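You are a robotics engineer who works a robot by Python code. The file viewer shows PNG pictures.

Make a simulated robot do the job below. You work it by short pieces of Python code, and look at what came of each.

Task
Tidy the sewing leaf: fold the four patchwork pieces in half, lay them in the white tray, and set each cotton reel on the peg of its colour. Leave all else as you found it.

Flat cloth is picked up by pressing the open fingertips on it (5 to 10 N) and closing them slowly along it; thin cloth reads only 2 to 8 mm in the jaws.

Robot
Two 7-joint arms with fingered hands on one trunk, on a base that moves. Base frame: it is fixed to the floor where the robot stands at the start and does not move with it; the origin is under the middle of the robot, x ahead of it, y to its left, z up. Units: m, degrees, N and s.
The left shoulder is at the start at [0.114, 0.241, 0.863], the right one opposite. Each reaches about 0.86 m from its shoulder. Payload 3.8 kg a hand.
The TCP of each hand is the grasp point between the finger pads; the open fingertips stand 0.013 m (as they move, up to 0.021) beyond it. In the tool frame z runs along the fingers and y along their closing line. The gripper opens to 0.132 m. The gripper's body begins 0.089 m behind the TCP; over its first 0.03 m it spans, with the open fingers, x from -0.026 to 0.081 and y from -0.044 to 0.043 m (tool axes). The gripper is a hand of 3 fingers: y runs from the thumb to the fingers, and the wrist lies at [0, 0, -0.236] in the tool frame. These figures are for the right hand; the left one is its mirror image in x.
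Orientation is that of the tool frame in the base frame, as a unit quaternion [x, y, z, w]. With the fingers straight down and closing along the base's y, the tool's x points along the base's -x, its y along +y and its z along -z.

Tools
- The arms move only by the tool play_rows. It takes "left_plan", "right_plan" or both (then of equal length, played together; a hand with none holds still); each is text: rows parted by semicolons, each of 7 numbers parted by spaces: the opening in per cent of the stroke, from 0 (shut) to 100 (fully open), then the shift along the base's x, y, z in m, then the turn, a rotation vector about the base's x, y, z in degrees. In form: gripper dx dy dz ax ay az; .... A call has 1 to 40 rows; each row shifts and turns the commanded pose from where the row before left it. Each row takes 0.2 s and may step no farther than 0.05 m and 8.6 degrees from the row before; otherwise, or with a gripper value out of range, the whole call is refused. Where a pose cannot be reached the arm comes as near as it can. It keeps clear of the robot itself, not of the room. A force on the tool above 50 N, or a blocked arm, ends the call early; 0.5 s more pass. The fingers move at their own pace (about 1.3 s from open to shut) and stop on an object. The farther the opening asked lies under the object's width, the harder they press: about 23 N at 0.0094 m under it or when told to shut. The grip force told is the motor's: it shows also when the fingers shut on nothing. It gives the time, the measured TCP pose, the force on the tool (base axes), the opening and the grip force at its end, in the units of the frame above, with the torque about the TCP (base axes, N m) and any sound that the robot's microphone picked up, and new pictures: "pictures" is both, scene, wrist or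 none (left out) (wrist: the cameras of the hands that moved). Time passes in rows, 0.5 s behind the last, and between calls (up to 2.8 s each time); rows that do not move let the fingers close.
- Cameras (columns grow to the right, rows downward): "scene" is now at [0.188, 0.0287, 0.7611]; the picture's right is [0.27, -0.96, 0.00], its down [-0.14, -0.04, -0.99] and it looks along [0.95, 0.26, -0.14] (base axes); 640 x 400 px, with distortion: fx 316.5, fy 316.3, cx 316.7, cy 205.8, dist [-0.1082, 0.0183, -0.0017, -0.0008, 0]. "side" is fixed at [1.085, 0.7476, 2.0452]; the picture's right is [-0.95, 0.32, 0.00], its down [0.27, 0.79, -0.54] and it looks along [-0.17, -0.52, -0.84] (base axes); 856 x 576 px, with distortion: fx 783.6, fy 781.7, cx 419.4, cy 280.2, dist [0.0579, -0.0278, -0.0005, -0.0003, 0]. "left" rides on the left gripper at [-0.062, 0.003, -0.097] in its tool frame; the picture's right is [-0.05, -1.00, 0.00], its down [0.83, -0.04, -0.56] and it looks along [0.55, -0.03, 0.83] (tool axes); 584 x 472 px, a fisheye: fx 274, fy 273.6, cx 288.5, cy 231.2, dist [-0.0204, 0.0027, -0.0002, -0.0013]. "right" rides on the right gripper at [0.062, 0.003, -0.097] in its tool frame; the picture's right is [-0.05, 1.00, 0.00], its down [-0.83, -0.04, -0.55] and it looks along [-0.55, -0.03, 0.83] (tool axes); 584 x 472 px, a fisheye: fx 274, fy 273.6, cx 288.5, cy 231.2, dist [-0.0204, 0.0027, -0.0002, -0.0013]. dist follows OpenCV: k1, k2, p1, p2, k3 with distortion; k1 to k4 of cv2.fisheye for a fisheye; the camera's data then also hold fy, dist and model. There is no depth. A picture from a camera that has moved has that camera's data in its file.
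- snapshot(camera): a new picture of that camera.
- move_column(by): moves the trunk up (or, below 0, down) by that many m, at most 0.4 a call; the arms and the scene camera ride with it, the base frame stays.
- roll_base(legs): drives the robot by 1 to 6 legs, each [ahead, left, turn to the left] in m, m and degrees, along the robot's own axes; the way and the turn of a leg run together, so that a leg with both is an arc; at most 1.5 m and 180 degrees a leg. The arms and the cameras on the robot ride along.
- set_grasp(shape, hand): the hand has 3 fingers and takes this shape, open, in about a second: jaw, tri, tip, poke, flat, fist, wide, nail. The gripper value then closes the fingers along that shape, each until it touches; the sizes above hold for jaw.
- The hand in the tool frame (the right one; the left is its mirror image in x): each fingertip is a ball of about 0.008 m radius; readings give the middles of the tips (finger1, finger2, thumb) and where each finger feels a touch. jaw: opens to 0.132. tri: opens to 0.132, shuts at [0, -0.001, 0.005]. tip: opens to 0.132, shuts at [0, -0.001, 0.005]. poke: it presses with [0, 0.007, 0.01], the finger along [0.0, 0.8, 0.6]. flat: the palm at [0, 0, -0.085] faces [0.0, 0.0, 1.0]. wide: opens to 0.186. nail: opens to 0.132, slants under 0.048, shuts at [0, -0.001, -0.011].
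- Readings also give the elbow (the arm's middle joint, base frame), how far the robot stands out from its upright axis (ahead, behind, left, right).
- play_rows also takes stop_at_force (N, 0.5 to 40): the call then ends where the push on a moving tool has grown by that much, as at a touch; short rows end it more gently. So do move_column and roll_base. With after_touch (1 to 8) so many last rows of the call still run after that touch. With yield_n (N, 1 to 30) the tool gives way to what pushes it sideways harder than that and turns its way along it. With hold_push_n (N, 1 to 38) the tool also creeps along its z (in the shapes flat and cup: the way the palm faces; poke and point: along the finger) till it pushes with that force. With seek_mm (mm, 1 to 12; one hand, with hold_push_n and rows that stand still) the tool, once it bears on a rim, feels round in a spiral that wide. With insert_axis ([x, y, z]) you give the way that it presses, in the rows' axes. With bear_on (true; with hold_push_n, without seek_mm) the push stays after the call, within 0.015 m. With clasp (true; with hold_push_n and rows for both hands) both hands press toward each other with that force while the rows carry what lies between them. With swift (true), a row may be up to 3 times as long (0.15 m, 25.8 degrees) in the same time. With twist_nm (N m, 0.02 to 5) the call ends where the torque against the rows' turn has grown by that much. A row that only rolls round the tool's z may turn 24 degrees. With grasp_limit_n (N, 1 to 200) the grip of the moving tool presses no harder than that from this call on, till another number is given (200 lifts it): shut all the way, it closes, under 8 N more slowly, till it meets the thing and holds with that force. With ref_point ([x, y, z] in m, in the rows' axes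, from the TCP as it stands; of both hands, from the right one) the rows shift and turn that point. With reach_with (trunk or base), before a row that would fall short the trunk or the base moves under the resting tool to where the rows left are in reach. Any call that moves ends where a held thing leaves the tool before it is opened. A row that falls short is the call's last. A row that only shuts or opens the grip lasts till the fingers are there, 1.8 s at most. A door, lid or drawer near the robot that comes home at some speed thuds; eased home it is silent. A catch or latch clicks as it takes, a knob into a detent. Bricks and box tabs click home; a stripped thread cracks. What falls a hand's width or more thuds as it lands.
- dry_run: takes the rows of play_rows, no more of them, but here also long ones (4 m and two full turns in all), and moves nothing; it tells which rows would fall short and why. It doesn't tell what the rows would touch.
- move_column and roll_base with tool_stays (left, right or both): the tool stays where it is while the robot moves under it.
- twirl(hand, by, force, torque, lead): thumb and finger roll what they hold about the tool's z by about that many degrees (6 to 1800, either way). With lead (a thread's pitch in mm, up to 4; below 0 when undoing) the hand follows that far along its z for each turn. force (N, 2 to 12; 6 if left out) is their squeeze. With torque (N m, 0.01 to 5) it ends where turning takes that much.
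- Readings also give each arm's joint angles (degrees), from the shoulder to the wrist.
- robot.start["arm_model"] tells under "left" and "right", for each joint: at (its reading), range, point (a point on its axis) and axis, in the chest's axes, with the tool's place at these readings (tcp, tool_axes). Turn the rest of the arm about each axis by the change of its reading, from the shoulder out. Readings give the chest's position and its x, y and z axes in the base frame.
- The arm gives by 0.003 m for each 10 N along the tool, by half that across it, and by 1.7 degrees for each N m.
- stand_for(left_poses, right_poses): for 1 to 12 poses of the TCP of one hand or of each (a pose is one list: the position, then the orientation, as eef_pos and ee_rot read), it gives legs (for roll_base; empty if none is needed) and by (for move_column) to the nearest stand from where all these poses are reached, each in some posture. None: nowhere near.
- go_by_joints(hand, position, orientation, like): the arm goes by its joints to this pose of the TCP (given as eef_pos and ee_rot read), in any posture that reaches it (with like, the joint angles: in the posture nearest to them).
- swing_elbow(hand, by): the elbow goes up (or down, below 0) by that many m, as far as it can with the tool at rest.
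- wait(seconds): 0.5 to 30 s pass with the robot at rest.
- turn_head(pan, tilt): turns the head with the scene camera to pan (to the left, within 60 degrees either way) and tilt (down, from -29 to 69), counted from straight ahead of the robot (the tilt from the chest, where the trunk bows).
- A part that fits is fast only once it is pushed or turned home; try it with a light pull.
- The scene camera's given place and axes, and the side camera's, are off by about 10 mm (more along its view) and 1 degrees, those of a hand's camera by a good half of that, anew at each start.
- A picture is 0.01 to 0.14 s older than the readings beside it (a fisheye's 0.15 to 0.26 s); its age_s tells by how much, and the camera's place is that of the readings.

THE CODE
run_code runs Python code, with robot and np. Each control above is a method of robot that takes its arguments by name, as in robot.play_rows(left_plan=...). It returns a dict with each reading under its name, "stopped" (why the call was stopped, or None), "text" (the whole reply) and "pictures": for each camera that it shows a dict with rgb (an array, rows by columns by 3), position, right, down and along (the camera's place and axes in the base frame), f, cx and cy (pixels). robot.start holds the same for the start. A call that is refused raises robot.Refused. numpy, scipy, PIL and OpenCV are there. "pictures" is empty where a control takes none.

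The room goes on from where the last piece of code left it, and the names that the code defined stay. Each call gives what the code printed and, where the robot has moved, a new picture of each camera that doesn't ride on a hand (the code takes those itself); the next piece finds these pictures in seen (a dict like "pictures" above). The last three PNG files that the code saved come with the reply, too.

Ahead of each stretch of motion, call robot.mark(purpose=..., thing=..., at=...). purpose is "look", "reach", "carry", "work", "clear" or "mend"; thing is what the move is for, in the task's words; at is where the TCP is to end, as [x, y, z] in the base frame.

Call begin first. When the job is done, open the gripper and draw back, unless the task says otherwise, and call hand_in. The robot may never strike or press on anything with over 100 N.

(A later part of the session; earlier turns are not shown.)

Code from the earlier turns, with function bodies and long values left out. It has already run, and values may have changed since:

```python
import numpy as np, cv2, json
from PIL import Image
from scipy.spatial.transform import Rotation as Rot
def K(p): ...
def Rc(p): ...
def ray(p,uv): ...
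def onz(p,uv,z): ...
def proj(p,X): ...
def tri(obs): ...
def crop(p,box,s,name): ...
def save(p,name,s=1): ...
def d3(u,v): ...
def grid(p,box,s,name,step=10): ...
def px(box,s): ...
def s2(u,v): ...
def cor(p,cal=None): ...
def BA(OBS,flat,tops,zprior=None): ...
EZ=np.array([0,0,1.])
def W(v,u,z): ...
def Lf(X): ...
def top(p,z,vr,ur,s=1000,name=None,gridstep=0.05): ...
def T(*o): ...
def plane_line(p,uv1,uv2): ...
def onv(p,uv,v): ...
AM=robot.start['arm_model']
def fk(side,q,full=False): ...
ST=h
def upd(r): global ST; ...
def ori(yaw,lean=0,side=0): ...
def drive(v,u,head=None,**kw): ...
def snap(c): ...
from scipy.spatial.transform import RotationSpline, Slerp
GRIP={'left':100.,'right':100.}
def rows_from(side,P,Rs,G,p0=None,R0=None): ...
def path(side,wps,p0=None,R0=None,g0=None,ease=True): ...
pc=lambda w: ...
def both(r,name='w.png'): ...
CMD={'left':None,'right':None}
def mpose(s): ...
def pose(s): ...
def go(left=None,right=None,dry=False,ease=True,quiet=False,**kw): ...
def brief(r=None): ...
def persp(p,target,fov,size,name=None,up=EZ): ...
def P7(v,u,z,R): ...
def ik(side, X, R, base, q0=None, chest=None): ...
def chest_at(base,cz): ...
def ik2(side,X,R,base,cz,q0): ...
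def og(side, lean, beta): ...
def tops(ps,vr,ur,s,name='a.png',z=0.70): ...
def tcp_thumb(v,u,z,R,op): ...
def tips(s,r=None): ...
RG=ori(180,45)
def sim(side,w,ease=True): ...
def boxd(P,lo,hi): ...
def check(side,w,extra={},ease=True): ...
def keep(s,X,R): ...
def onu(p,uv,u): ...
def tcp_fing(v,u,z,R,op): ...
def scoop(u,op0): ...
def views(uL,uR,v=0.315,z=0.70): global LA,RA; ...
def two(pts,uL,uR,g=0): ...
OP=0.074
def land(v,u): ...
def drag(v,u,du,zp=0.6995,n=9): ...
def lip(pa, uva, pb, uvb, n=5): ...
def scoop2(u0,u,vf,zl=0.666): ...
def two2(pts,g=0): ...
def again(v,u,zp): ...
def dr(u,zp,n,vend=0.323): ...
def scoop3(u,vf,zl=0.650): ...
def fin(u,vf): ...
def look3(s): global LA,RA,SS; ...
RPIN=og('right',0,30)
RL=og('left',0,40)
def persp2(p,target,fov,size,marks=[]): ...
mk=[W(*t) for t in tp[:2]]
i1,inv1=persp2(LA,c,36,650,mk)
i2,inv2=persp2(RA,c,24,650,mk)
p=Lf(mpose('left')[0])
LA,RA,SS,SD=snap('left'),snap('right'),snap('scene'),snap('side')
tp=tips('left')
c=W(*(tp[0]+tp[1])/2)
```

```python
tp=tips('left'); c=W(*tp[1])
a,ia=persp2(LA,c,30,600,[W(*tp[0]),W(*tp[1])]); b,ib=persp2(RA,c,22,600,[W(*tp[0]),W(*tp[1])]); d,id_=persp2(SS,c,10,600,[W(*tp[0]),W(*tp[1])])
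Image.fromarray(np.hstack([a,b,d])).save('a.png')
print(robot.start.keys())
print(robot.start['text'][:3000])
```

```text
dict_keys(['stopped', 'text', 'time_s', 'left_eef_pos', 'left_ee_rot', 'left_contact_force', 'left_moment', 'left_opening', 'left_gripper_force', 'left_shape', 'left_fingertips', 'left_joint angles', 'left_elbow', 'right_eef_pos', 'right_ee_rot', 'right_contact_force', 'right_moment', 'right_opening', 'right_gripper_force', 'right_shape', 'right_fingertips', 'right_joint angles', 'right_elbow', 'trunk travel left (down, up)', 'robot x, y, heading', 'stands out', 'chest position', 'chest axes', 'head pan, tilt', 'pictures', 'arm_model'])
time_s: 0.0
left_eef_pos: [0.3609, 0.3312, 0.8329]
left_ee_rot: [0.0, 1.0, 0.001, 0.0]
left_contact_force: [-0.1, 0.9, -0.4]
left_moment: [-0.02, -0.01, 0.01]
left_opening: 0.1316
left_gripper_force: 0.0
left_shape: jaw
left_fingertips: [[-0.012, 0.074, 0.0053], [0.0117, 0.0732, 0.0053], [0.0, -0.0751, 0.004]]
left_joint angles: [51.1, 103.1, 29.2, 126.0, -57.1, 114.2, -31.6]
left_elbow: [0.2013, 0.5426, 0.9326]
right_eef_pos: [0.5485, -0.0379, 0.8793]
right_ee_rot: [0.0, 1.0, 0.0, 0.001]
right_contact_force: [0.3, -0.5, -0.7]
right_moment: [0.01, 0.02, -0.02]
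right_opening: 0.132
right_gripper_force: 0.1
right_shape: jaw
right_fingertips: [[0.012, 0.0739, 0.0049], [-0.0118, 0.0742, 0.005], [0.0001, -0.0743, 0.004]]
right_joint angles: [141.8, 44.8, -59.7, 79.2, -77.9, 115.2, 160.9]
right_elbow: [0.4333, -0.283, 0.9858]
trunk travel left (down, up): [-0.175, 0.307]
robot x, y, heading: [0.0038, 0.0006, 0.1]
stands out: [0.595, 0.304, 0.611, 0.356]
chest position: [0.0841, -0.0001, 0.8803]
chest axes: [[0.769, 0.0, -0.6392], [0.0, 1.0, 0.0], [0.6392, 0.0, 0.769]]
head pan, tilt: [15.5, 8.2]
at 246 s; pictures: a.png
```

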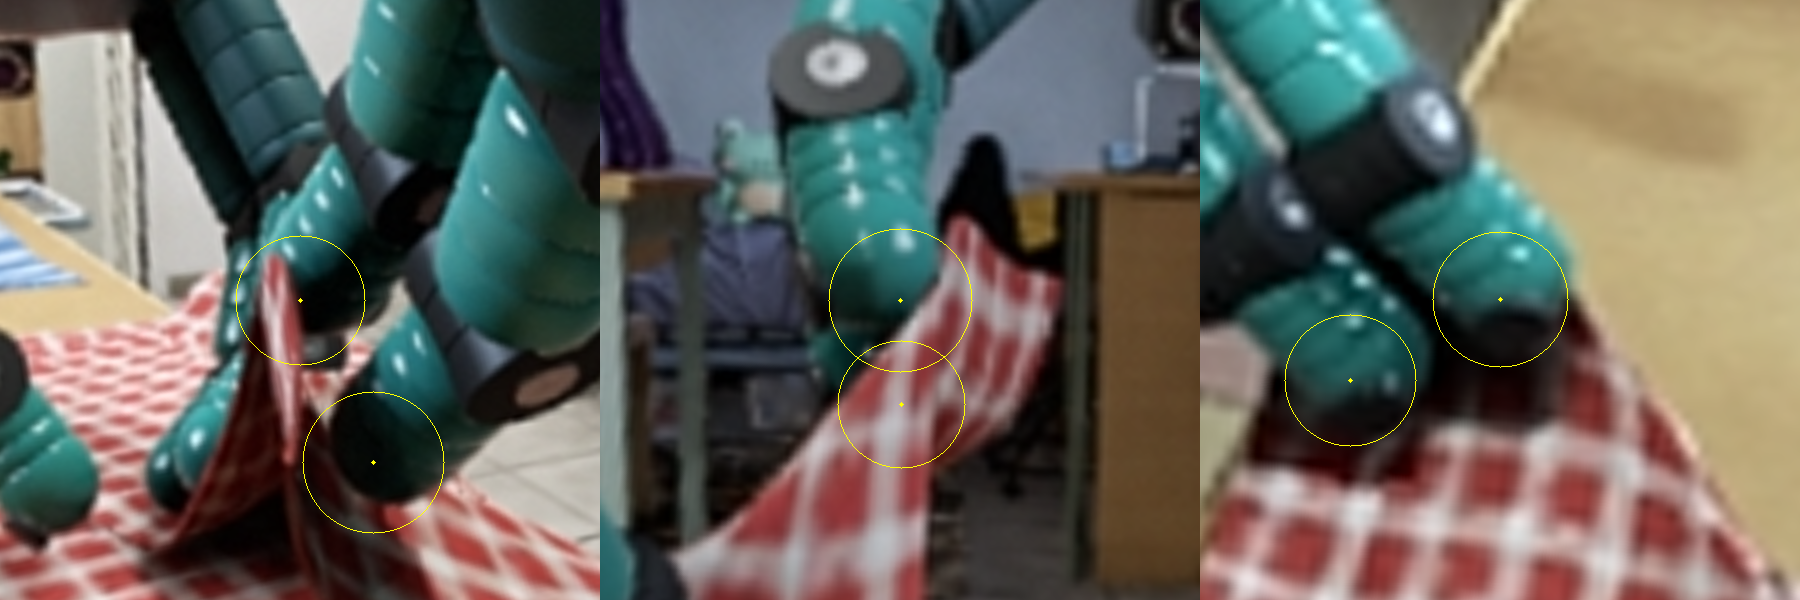

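```python
tops([SS],(0.25,0.48),(0.60,0.96),3000,'a.png',z=0.702)
def lhand(gam,beta):
    # pad of the fingers faces right; hand points along (cos gam, sin gam), leaning by beta
    return Rot.from_rotvec(EZ*np.radians(gam))*ori(90,beta)
def tcp_f2(X,R,op):
    t=np.array([0.012,op/2+0.008,0.005]); return tuple(Lf(W(*X)-R.apply(t)))
print(AM['left']['range'])
for gam in (0,15,25,35):
    for beta in (40,50):
        R=lhand(gam,beta); X=tcp_f2((0.39,0.90,0.716),R,0.132)
        q,e,m=ik2('left',X,R,(-0.142,0.763),1.1386,ST['left_joint angles'])
        print(gam,beta,np.round(X,3),np.round(q),round(e,2),round(m), 'rot',round(np.degrees((R*mpose('left')[1].inv()).magnitude())))
```

```text
[[-66.0, 170.0], [-23.0, 147.0], [-147.0, 147.0], [2.0, 144.0], [-164.0, 164.0], [-115.0, 115.0], [-172.0, 172.0]]
0 40 [0.396 0.826 0.728] [ 107.   30. -123.  101. -149.   59.   40.] 0.01 15 rot 114
0 50 [0.394 0.826 0.728] [ 106.   25. -128.  103. -159.   69.   52.] 0.01 5 rot 120
15 40 [0.415 0.83  0.728] [ 102.   28. -114.   92. -139.   68.   38.] 0.0 25 rot 105
15 50 [0.413 0.83  0.728] [ 106.   20. -125.   93. -144.   73.   53.] 0.0 20 rot 112
25 40 [0.427 0.835 0.728] [ 100.   25. -111.   85. -134.   72.   39.] 0.0 30 rot 99
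25 50 [0.425 0.835 0.728] [ 102.   19. -118.   85. -139.   78.   49.] 0.0 25 rot 107
35 40 [0.437 0.843 0.728] [ 102.   21. -112.   77. -125.   73.   42.] 0.0 35 rot 94
35 50 [0.436 0.842 0.728] [ 102.   15. -117.   76. -131.   79.   50.] 0.0 30 rot 102
at 246 s; pictures: a.png
```

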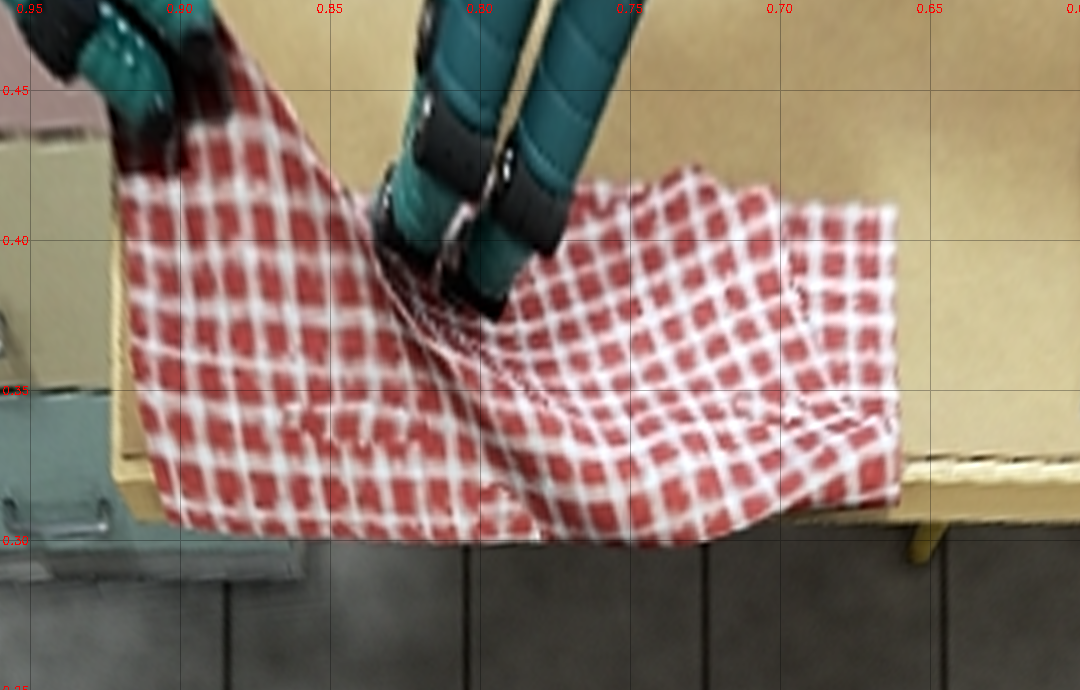

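```python
CMD.update(left=None,right=None)
RH=lhand(25,45); R0=mpose('left')[1]
sl=Slerp([0,1],Rot.concatenate([R0,RH]))
N=22
wl=[]
f0=tips('left')[1]; f1=np.array([0.39,0.893,0.722])
for i in range(1,N+1):
    a=np.clip((i-3)/(N-3),0,1); a=0.5*(a+ a*a*(3-2*a))
    b=np.clip(i/14,0,1); b=b*b*(3-2*b)
    F=f0+(f1-f0)*np.array([b,b**2,b**0.6])
    op=0.1094+(0.132-0.1094)*i/N
    wl.append((1,tcp_f2(F,sl(a),op),sl(a),min(100,pc(op))))
RP2=og('right',0,38)
def tcp_r1(X,R,op):
    t=np.array([0.012,op/2+0.008,0.005]); return tuple(Lf(W(*X)-R.apply(t)))
wr=[(3,tcp_r1((0.378,0.80,0.728),RPIN,0.011),RPIN,None),(7,tcp_r1((0.353,0.716,0.730),RP2,0.011),RP2,None),(6,tcp_r1((0.352,0.712,0.7115),RP2,0.011),RP2,None),(6,None,None,None)]
o=sim('left',wl,False); print(max(x[3] for x in o),max(x[4] for x in o))
for i in range(0,N,3):
    p,R,op,_,_=o[i]; print(i,Lf(p+R.apply([[-0.012,op/2+0.008,0.005],[0.012,op/2+0.008,0.005],[0,-op/2-0.0085,0.004]])).round(3).tolist())
pl,_=path('left',wl,ease=False); pr,_=path('right',wr)
r=robot.dry_run(left_plan=pl,right_plan=pr); print(r['text'][:900])
```

```text
0.006262794903236095 6.766858281359231
0 [[0.385, 0.892, 0.74], [0.385, 0.873, 0.755], [0.512, 0.884, 0.75]]
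3 [[0.387, 0.893, 0.73], [0.386, 0.874, 0.745], [0.517, 0.881, 0.742]]
6 [[0.392, 0.899, 0.723], [0.388, 0.878, 0.734], [0.52, 0.868, 0.747]]
9 [[0.398, 0.908, 0.722], [0.389, 0.886, 0.726], [0.518, 0.85, 0.753]]
12 [[0.403, 0.912, 0.725], [0.39, 0.892, 0.722], [0.508, 0.825, 0.756]]
15 [[0.405, 0.909, 0.731], [0.39, 0.893, 0.722], [0.49, 0.796, 0.753]]
18 [[0.406, 0.904, 0.736], [0.39, 0.893, 0.722], [0.473, 0.774, 0.742]]
21 [[0.405, 0.9, 0.739], [0.39, 0.893, 0.722], [0.46, 0.762, 0.731]]
every row is in reach
left fingertips at the last pose, as now bent (base frame): [[0.003, 0.983, 0.743], [-0.008, 0.97, 0.727], [0.095, 0.895, 0.734]]
right fingertips at the last pose, as now bent (base frame): [[0.024, 0.793, 0.702], [0.017, 0.81, 0.717], [0.046, 0.813, 0.71]]
at 246 s; pictures: scene, side
```

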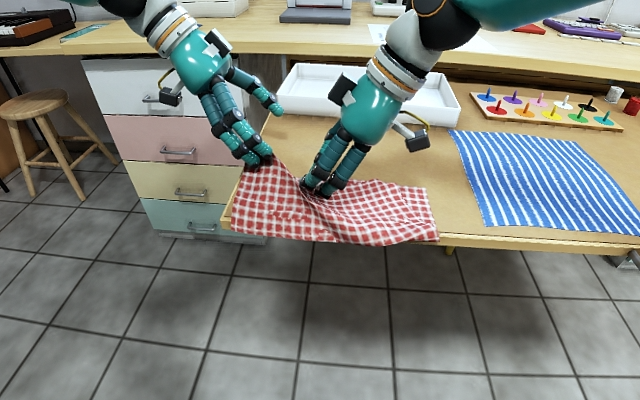

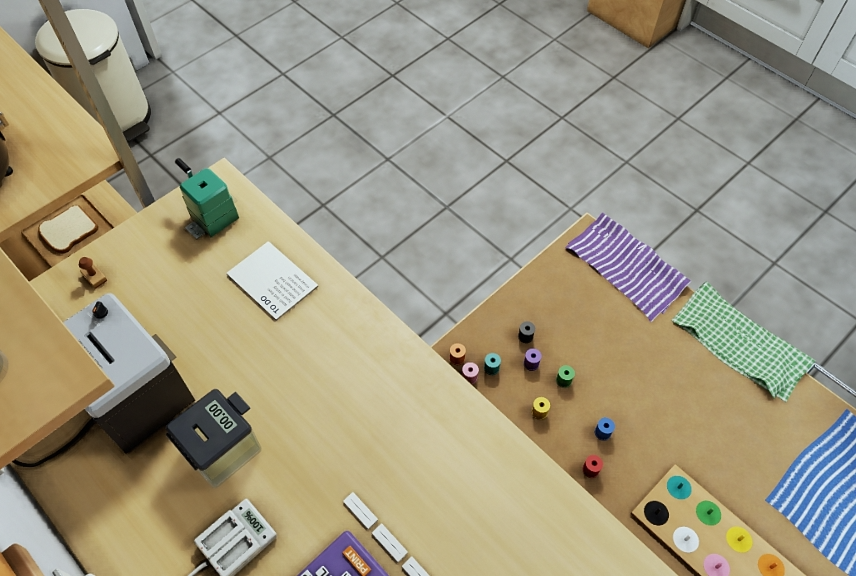

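```python
import re,ast
def cmdpose(s,R=None):
    r=robot.dry_run(**{s+'_plan':'%f 0 0 0 0 0 0'%GRIP[s]})
    P=np.array(ast.literal_eval(re.search(s+r' fingertips at the last pose[^\[]*(\[\[.*?\]\])',r['text']).group(1)))
    R=R or mpose(s)[1]; L=np.array(ST[s+'_fingertips'])
    e=P-R.apply(L); print(s,'cmd',Lf(e.mean(0)),'spread',np.round((e-e.mean(0))*1000,1).tolist(),'meas',Lf(mpose(s)[0]))
    return e.mean(0),R
CMD['left']=cmdpose('left',RL); CMD['right']=cmdpose('right',RPIN); print(GRIP)
```

```text
left cmd [0.4491 0.8882 0.7598] spread [[-0.2, -0.3, -0.7], [-0.1, 0.6, 0.7], [0.4, -0.3, 0.0]] meas [0.4482 0.8859 0.7554]
right cmd [0.3922 0.8128 0.7084] spread [[0.2, -0.4, -0.4], [-0.3, -0.1, -0.3], [0.1, 0.5, 0.6]] meas [0.3933 0.8132 0.7177]
{'left': np.float64(83.33333333333333), 'right': np.float64(8.0)}
at 246 s; pictures: scene, side
```

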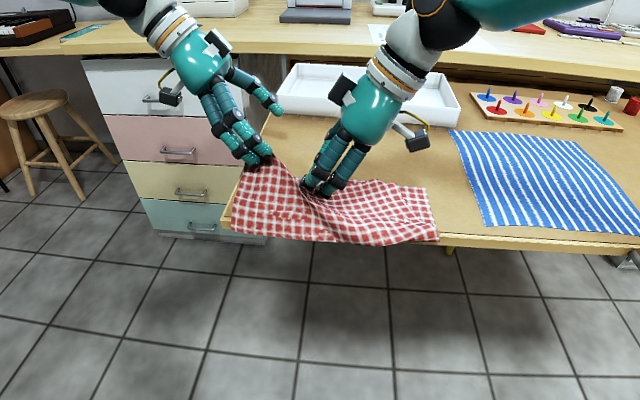

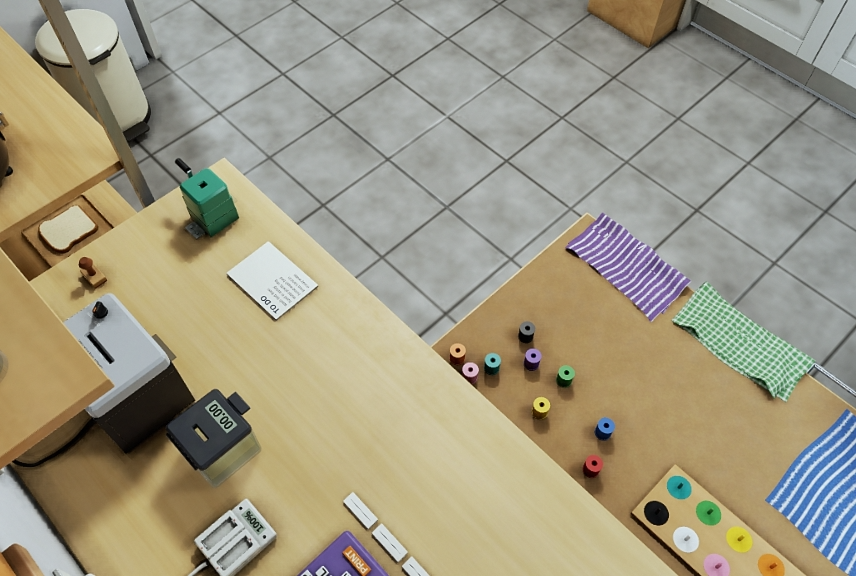

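```python
def prow(side,w,ease): return path(side,w,ease=ease)
def go2(left,right,eL=True,eR=True,**kw):
    pl,gl=path('left',left,ease=eL); pr,gr=path('right',right,ease=eR)
    end={}
    for s,w in (('left',left),('right',right)):
        p,R=pose(s)
        for n,X,Ri,g in w:
            if X is not None: p=W(*X)
            if Ri is not None: R=Ri
        end[s]=(p,R)
    r=upd(robot.play_rows(left_plan=pl,right_plan=pr,**kw)); GRIP.update(left=gl,right=gr)
    for s in end: CMD[s]=end[s] if (r['stopped'] is None and 'short' not in r['text']) else None
    for k,p in r['pictures'].items(): p['cam']=k
    brief(); return r
wr=[(4,tcp_r1((0.378,0.80,0.728),RPIN,0.011),RPIN,None),(7,tcp_r1((0.353,0.718,0.730),RP2,0.011),RP2,None),(5,tcp_r1((0.352,0.714,0.7095),RP2,0.011),RP2,None),(5,tcp_r1((0.352,0.714,0.6995),RP2,0.011),RP2,None),(1,None,None,None)]
robot.mark(purpose='mend',thing='red patchwork piece',at=list(W(*wl[-1][1])))
r=go2(wl,wr,eL=False)
print(tips('left'),tips('right'))
look3('left')
```

```text
t 251.1 stopped None base [-0.1418  0.7626] 24.3 chest z 1.1387
  left [0.4263 0.8296 0.7348] z [ 0.64   0.299 -0.708] y [-0.424  0.905 -0.001] F [-0.1  0.4 -0.4] open 0.1311 gf 0.0 q [111.9, 15.6, -127.7, 86.0, -126.1, 66.1, 53.5]
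  right [0.3651 0.72   0.7162] z [-0.006  0.609 -0.793] y [-1.    -0.002  0.006] F [-3.6 -2.5 16.9] open 0.0107 gf 0.1 q [83.0, 48.2, -90.6, 81.9, -61.7, 34.5, 28.3]
  > right_touch: [[0.0157, 0.0109, 0.0137], -, -]
  > stops so far: 1, the hardest at 52 N
[[0.4048 0.9018 0.7395]
 [0.3903 0.8941 0.7228]
 [0.4608 0.7621 0.7325]] [[0.3515 0.7139 0.7048]
 [0.3508 0.7318 0.7198]
 [0.3789 0.7222 0.7123]]
at 251 s; pictures: scene, side, a.png
```

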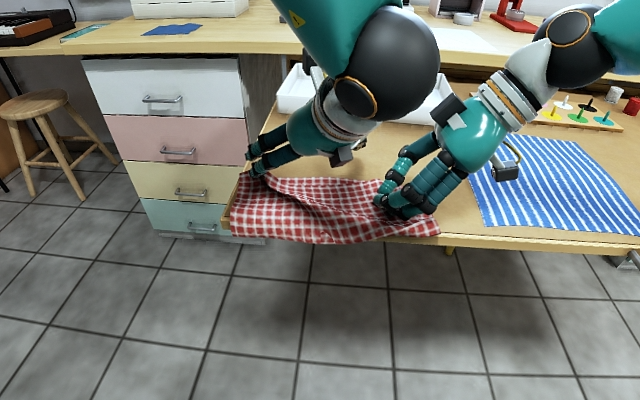

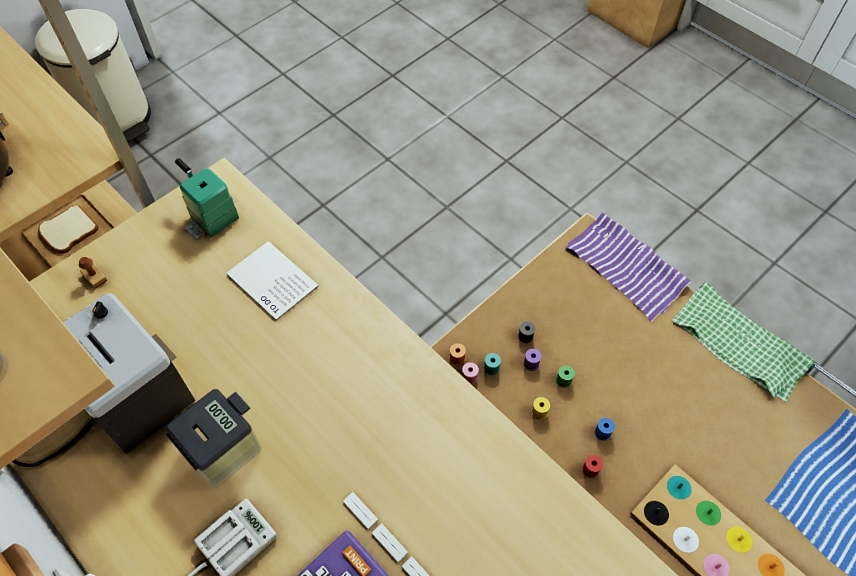

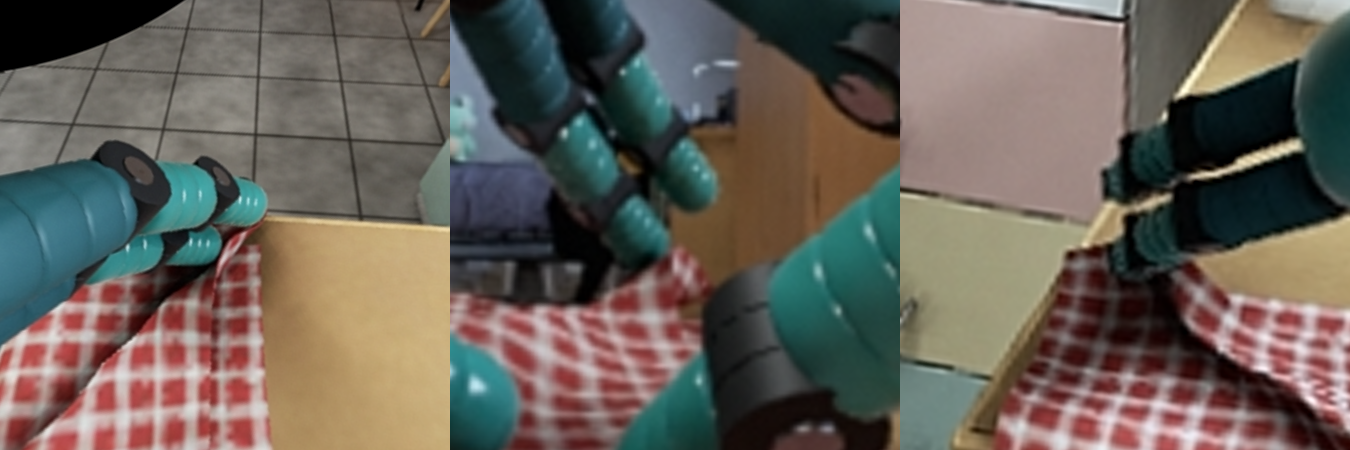

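```python
tp=tips('left'); c=W(*tp[1])
a,ia=persp2(LA,c,30,600,[W(*tp[0]),W(*tp[1])]); b,ib=persp2(RA,c,16,600,[W(*tp[0]),W(*tp[1])]); d,id_=persp2(SS,c,10,600,[W(*tp[0]),W(*tp[1])])
Image.fromarray(np.hstack([a,b,d])).save('a.png')
tops([SS],(0.25,0.48),(0.60,0.96),3000,'b.png',z=0.702)
Image.fromarray(np.hstack([LA['rgb'],RA['rgb']])).save('w.png')
```

```text
at 251 s; pictures: a.png, b.png, w.png
```

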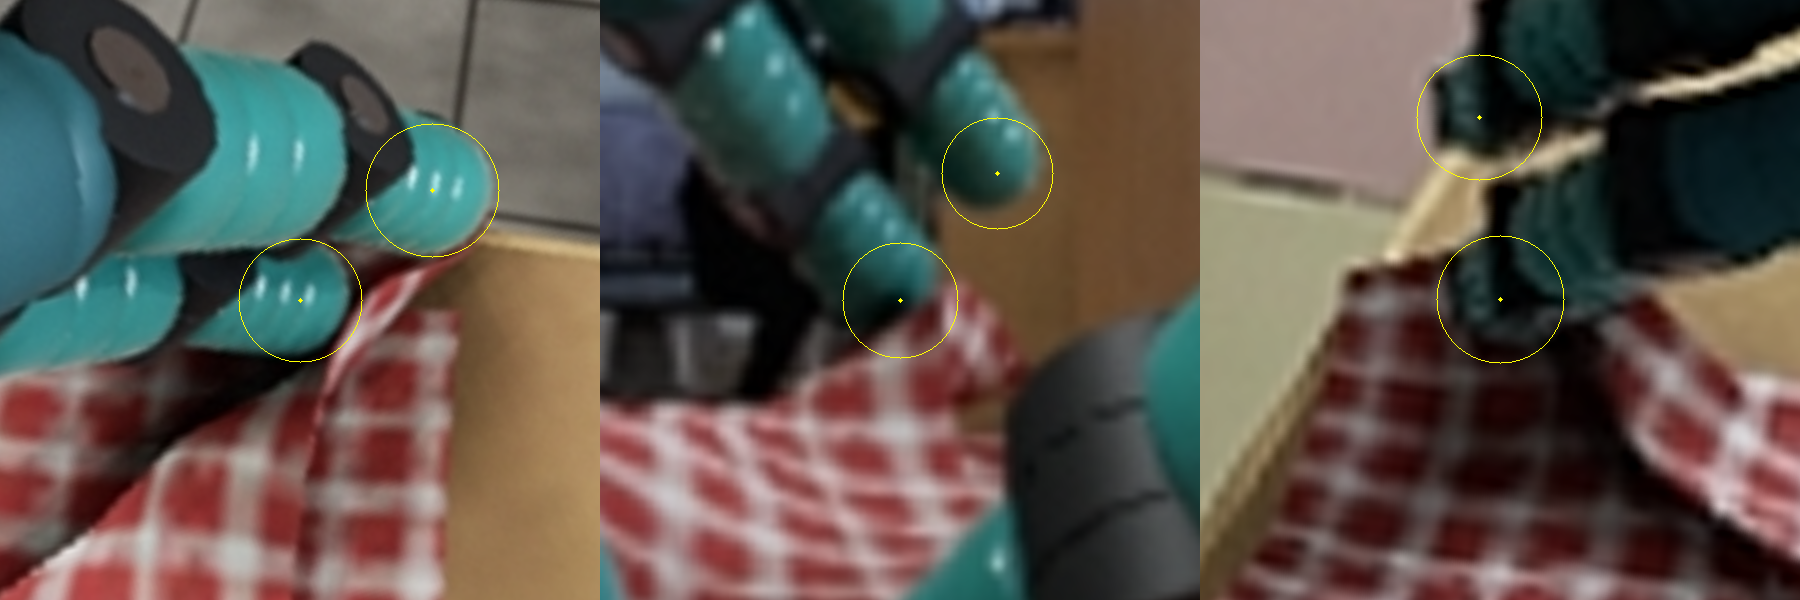

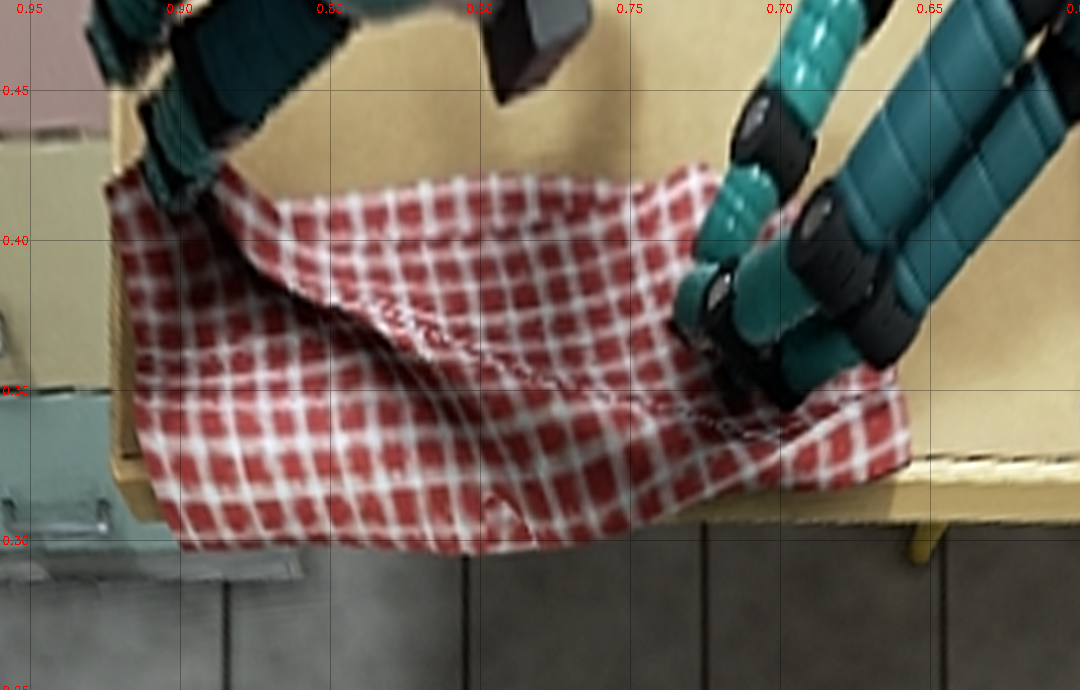

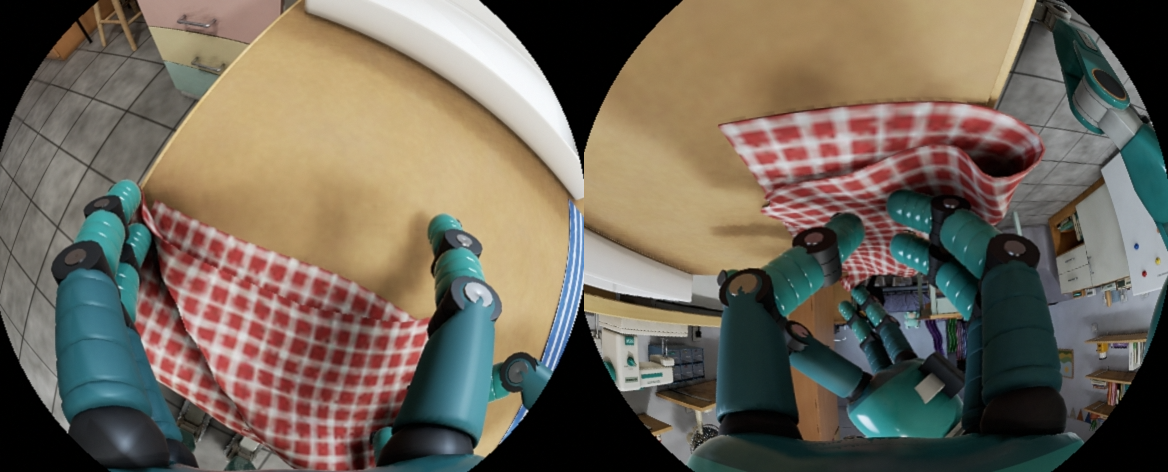

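```python
X0=Lf(pose('left')[0]); d=np.array([0.2,0.98,-0.06])
X1=X0+d*0.04
robot.mark(purpose='mend',thing='red patchwork piece',at=list(W(*X1)))
r=go(left=[(14,tuple(X1),None,None)],ease=False,stop_at_force=12)
print(tips('left'),tips('right'))
def zz():
    global LA,RA,SS
    LA,RA,SS=snap('left'),snap('right'),snap('scene')
    tp=tips('left'); c=W(*tp[1])
    a,ia=persp2(LA,c,36,560); b,ib=persp2(RA,c,18,560); d,id_=persp2(SS,c,14,560)
    Image.fromarray(np.hstack([a,b,d])).save('a.png')
    tops([SS],(0.25,0.48),(0.60,0.98),2500,'b.png',z=0.702)
zz()
```

```text
t 254.4 stopped None base [-0.1418  0.7626] 24.4 chest z 1.1365
  left [0.4344 0.8652 0.7309] z [ 0.635  0.299 -0.712] y [-0.432  0.902 -0.006] F [-1.4 -6.2 -0.9] open 0.1312 gf 0.1 q [110.2, 21.8, -127.2, 89.2, -131.0, 65.7, 53.3]
  right [0.3684 0.7207 0.7188] z [-0.002  0.617 -0.787] y [-1.    -0.001  0.001] F [-0.3  0.7 12.8] open 0.0092 gf 0.0 q [83.0, 48.4, -90.3, 82.1, -61.6, 34.2, 28.1]
  > right_touch: [[0.0161, 0.0114, 0.0151], -, -]
  > stops so far: 1, the hardest at 52 N
[[0.4123 0.9372 0.7352]
 [0.3984 0.9281 0.7185]
 [0.4694 0.7979 0.729 ]] [[0.3557 0.7147 0.707 ]
 [0.354  0.7325 0.7225]
 [0.3822 0.7229 0.715 ]]
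at 255 s; pictures: scene, side, a.png, b.png
```

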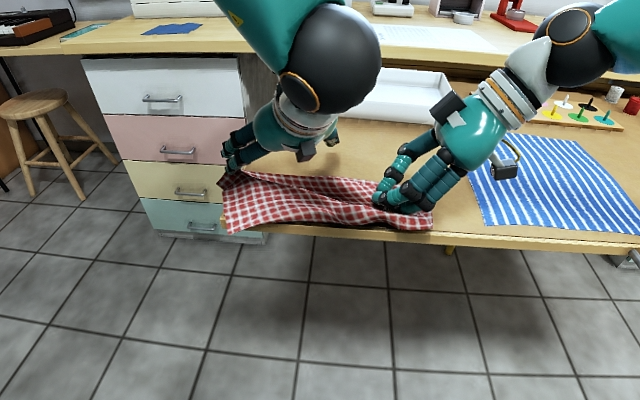

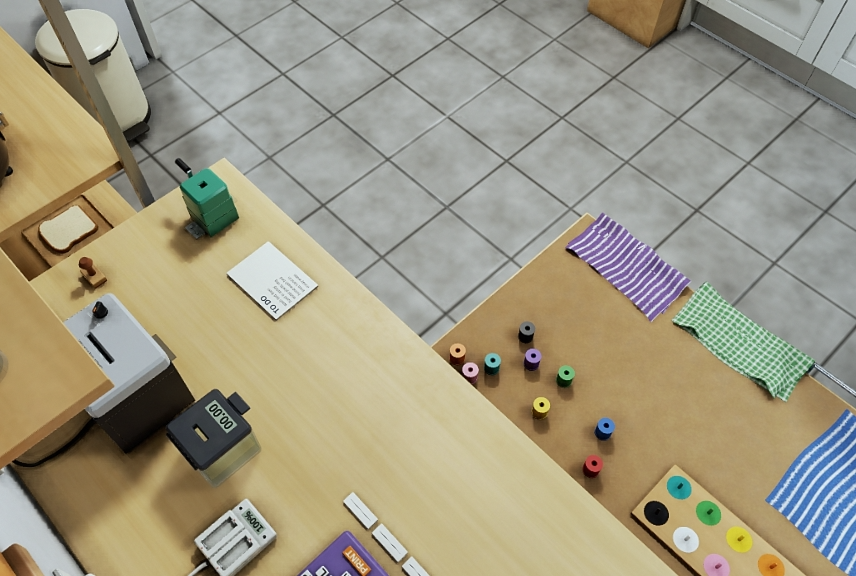

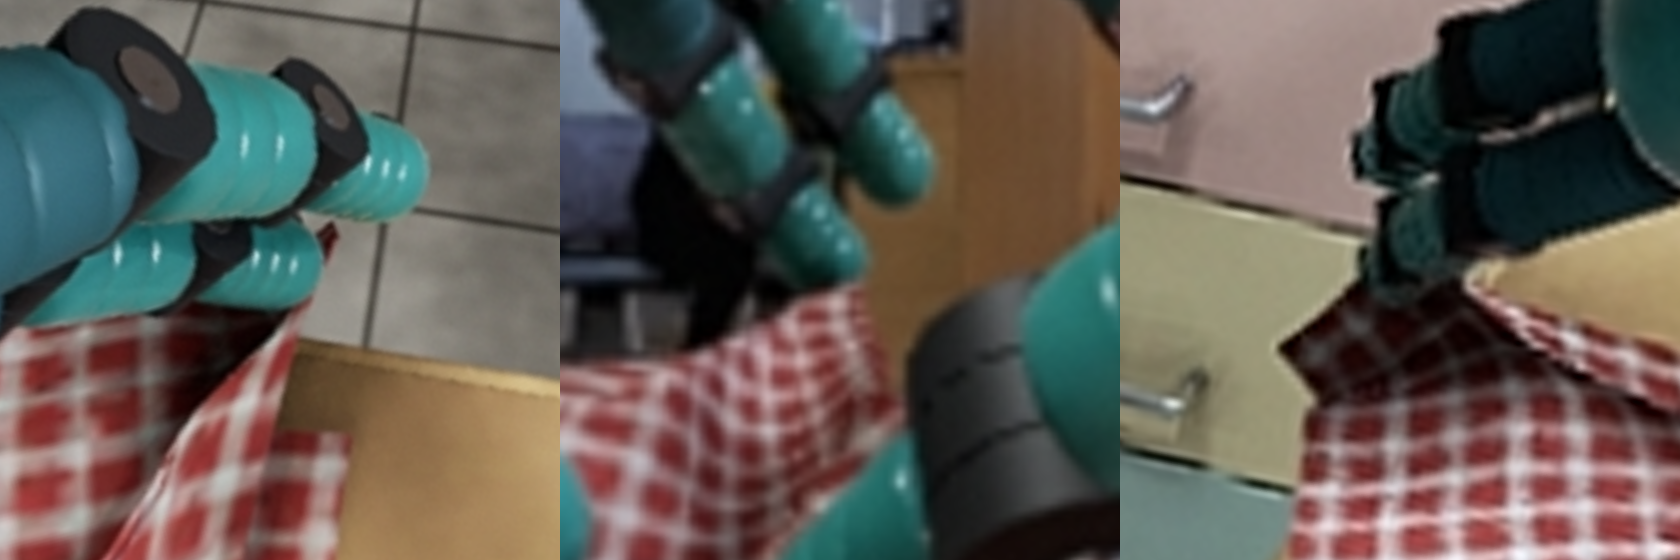

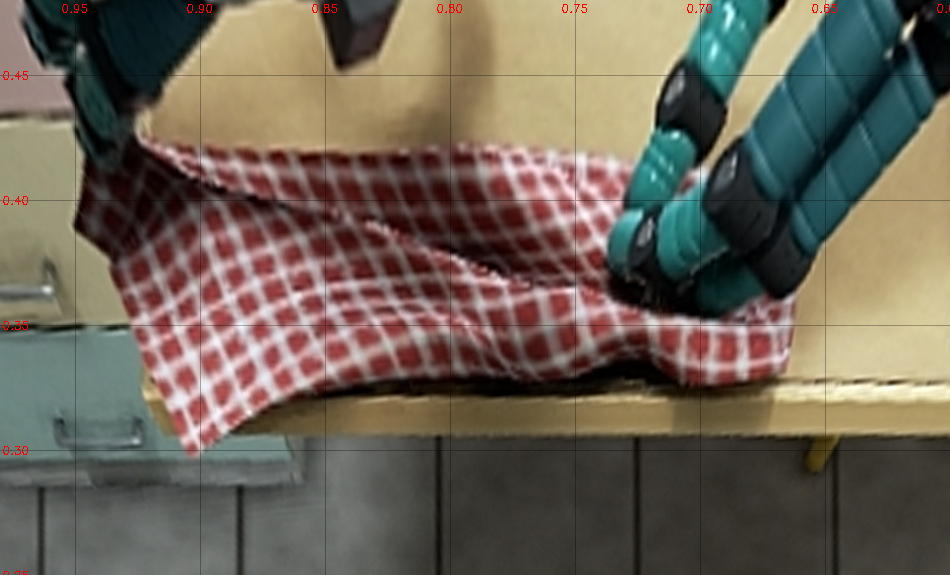

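```python
def avg(cam,n=8):
    ps=[snap(cam) for _ in range(n)]; p=dict(ps[0]); p['rgb']=np.mean([q['rgb'] for q in ps],0).round().astype(np.uint8); return p
def gam(im,g=0.6): return (255*(im/255.)**g).astype(np.uint8)
LA,RA,SS=avg('left'),avg('right'),avg('scene')
tp=tips('left'); c=W(*tp[1])
a=persp(LA,c,18,600); b=persp(RA,c,11,600); d=persp(SS,c,8,600)
Image.fromarray(gam(np.hstack([a,b,d]))).save('a.png')
r=upd(robot.wait(seconds=0.5)); brief()
```

```text
t 255.1 stopped None base [-0.1418  0.7627] 24.4 chest z 1.1365
  left [0.4346 0.8654 0.7306] z [ 0.635  0.297 -0.713] y [-0.431  0.902 -0.008] F [-1.7 -6.7 -0.6] open 0.1315 gf 0.0 q [110.2, 21.8, -127.2, 89.1, -130.9, 65.7, 53.3]
  right [0.3683 0.7212 0.7179] z [-0.002  0.617 -0.787] y [-1.    -0.001  0.001] F [-0.2  1.8 12. ] open 0.011 gf 0.0 q [83.0, 48.3, -90.2, 82.0, -61.6, 34.0, 28.0]
  > right_touch: [[0.0161, 0.0124, 0.0134], -, -]
  > stops so far: 1, the hardest at 52 N
at 255 s; pictures: scene, side, a.png
```

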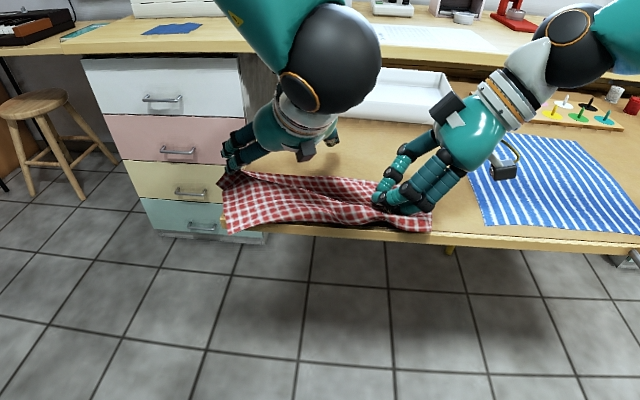

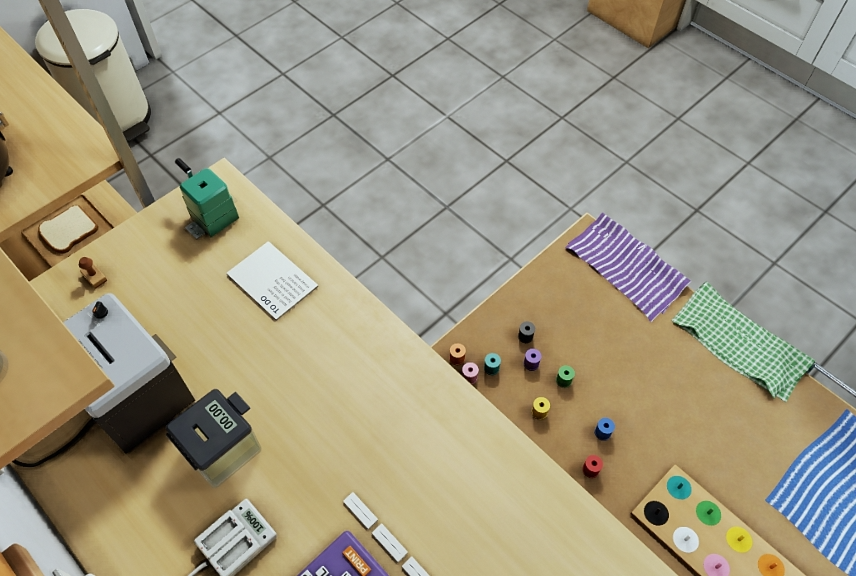

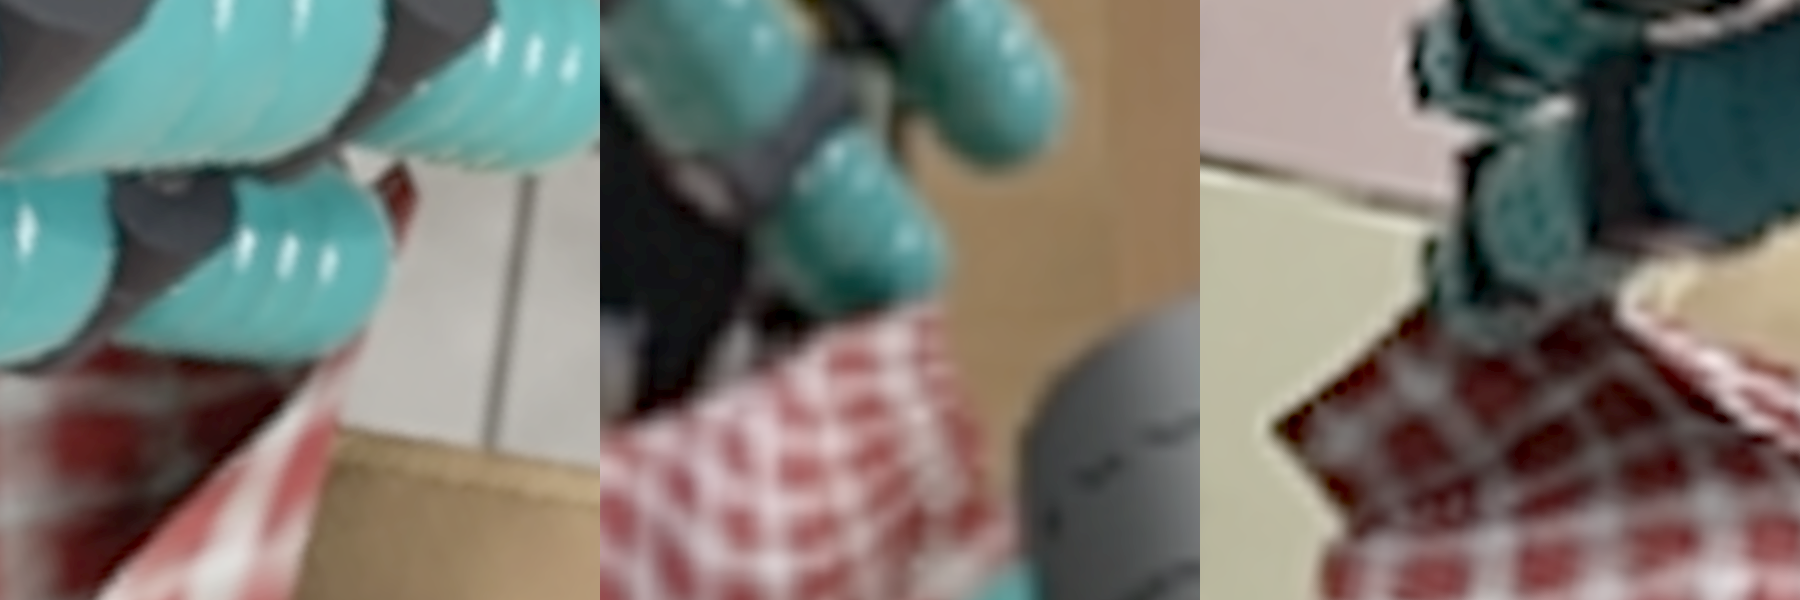

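```python
XR=Lf(pose('right')[0]); robot.mark(purpose='mend',thing='red patchwork piece',at=list(W(*(XR+[0,0,-0.005]))))
r=go(right=[(3,tuple(XR+[0,0,-0.005]),None,None),(2,None,None,None)],ease=False,quiet=True)
print(Lf(ST['right_mean force']),Lf(ST['left_mean force']) if 'left_mean force' in ST else None)
X0=Lf(pose('left')[0]); d=np.array([0.1,0.99,0.05])
X1=X0+d*0.024
robot.mark(purpose='mend',thing='red patchwork piece',at=list(W(*X1)))
r=go(left=[(12,tuple(X1),None,None)],ease=False,stop_at_force=11)
print(tips('left'),tips('right'))
zz()
```

```text
[-1.8493  0.4032 22.69  ] [-1.3118 -6.8091 -0.84  ]
t 259.3 stopped None base [-0.1418  0.7626] 24.4 chest z 1.1348
  left [0.437  0.892  0.7316] z [ 0.64   0.3   -0.708] y [-0.425  0.905 -0.001] F [-0.1  0.6  0.2] open 0.1321 gf 0.0 q [110.1, 25.1, -128.7, 91.5, -133.5, 64.7, 53.7]
  right [0.3693 0.7214 0.7191] z [-0.004  0.618 -0.786] y [-1.    -0.002  0.004] F [-0.7 -0.7 23.2] open 0.0109 gf 0.0 q [82.8, 48.0, -89.9, 81.4, -61.3, 34.5, 27.6]
  > right_touch: [[0.0161, 0.0129, 0.0142], -, -]
  > stops so far: 1, the hardest at 52 N
[[0.4154 0.9642 0.7363]
 [0.4016 0.9572 0.7194]
 [0.4715 0.8245 0.7293]] [[0.3559 0.7144 0.7078]
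 [0.355  0.7331 0.7228]
 [0.3832 0.7236 0.7153]]
at 259 s; pictures: scene, side, a.png, b.png
```

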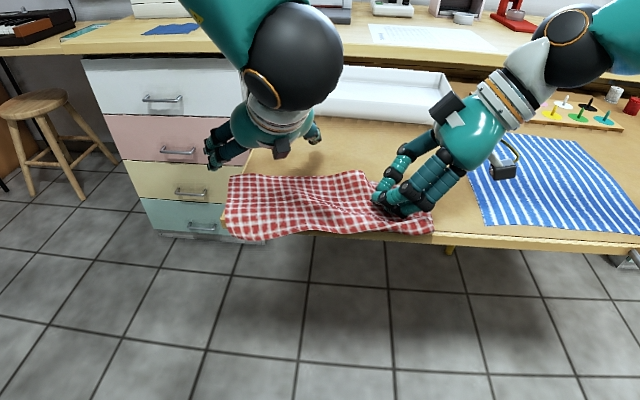

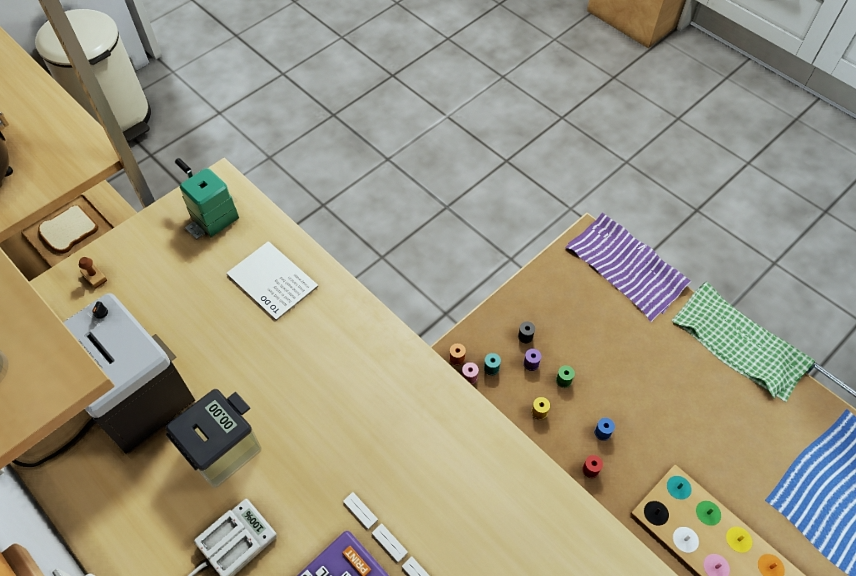

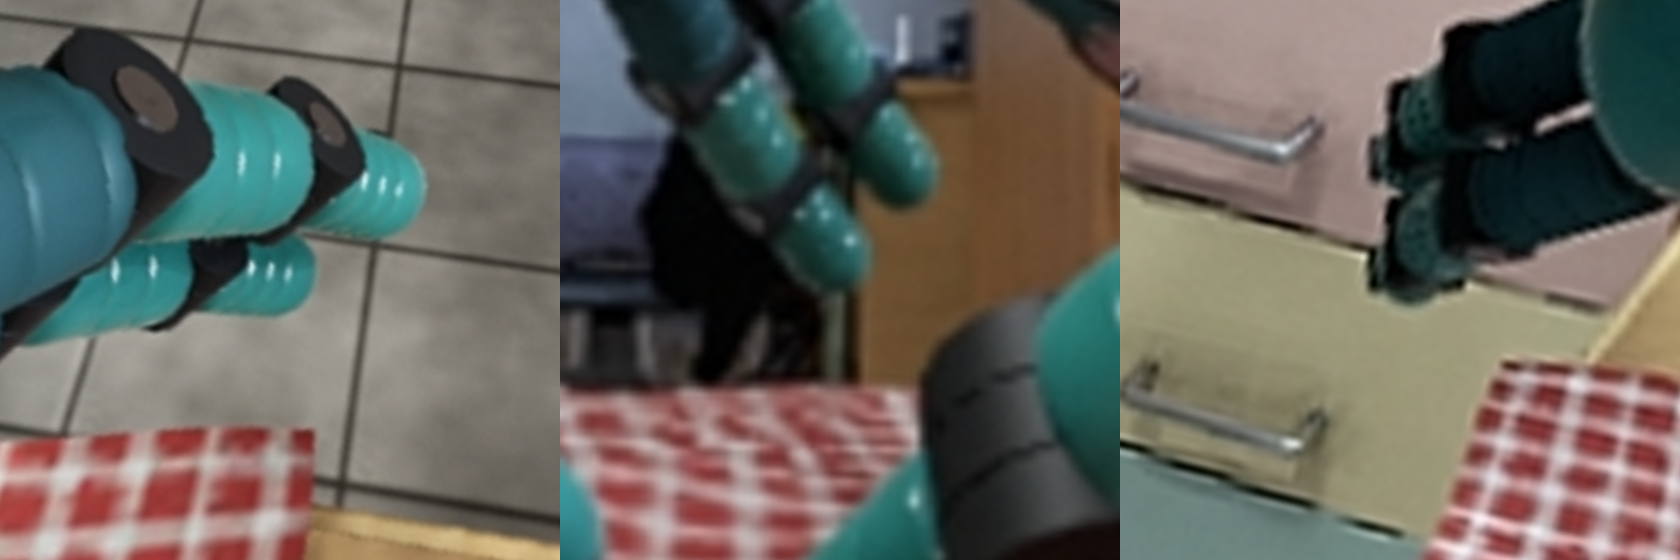

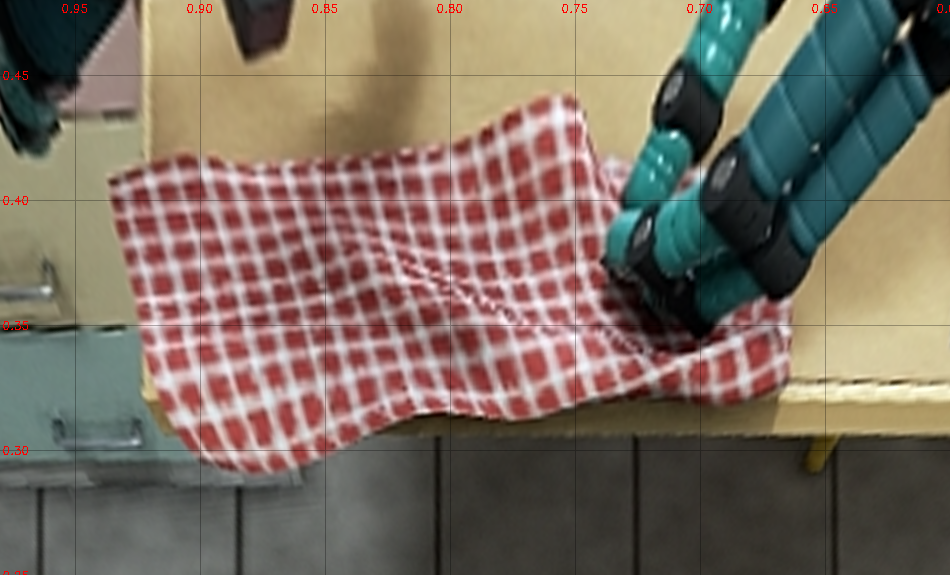

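```python
XR=Lf(pose('right')[0])
wl=[(8,(0.40,0.905,0.785),Rot.from_rotvec(EZ*np.radians(50))*ori(90,40),None),(10,(0.36,0.90,0.80),RG,pc(OP))]
wr=[(4,tuple(XR+[0,0,0.022]),None,None),(14,(0.36,0.665,0.775),og('right',20,25),pc(0.05))]
print(max(x[4] for x in sim('left',wl)),max(x[4] for x in sim('right',wr)))
robot.mark(purpose='clear',thing='red patchwork piece',at=list(W(0.36,0.665,0.775)))
r=go(left=wl,right=wr)
LA,RA,SS=snap('left'),snap('right'),snap('scene')
Image.fromarray(np.vstack([top(SS,0.701,(0.26,0.48),(0.62,0.97),2500),top(RA,0.701,(0.26,0.48),(0.62,0.97),2500)])).save('a.png')
Image.fromarray(np.hstack([LA['rgb'],RA['rgb']])).save('w.png')
```

```text
8.275860076149185 2.563490784067694
t 264.2 stopped None base [-0.1418  0.7626] 24.4 chest z 1.1379
  left [0.3609 0.9012 0.8004] z [ 0.704 -0.005 -0.71 ] y [-0.71   0.    -0.704] F [ 0.2  0.4 -0.3] open 0.0737 gf 0.1 q [101.4, 52.1, -112.8, 124.9, -159.7, 73.0, 122.2]
  right [0.3574 0.6635 0.7624] z [ 0.315  0.414 -0.854] y [-0.938 -0.003 -0.347] F [-0.1 -0.2 -0.7] open 0.0492 gf 0.0 q [96.9, 60.1, -106.9, 109.9, -126.0, 27.1, 88.5]
  > stops so far: 1, the hardest at 52 N
at 264 s; pictures: scene, side, a.png, w.png
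```

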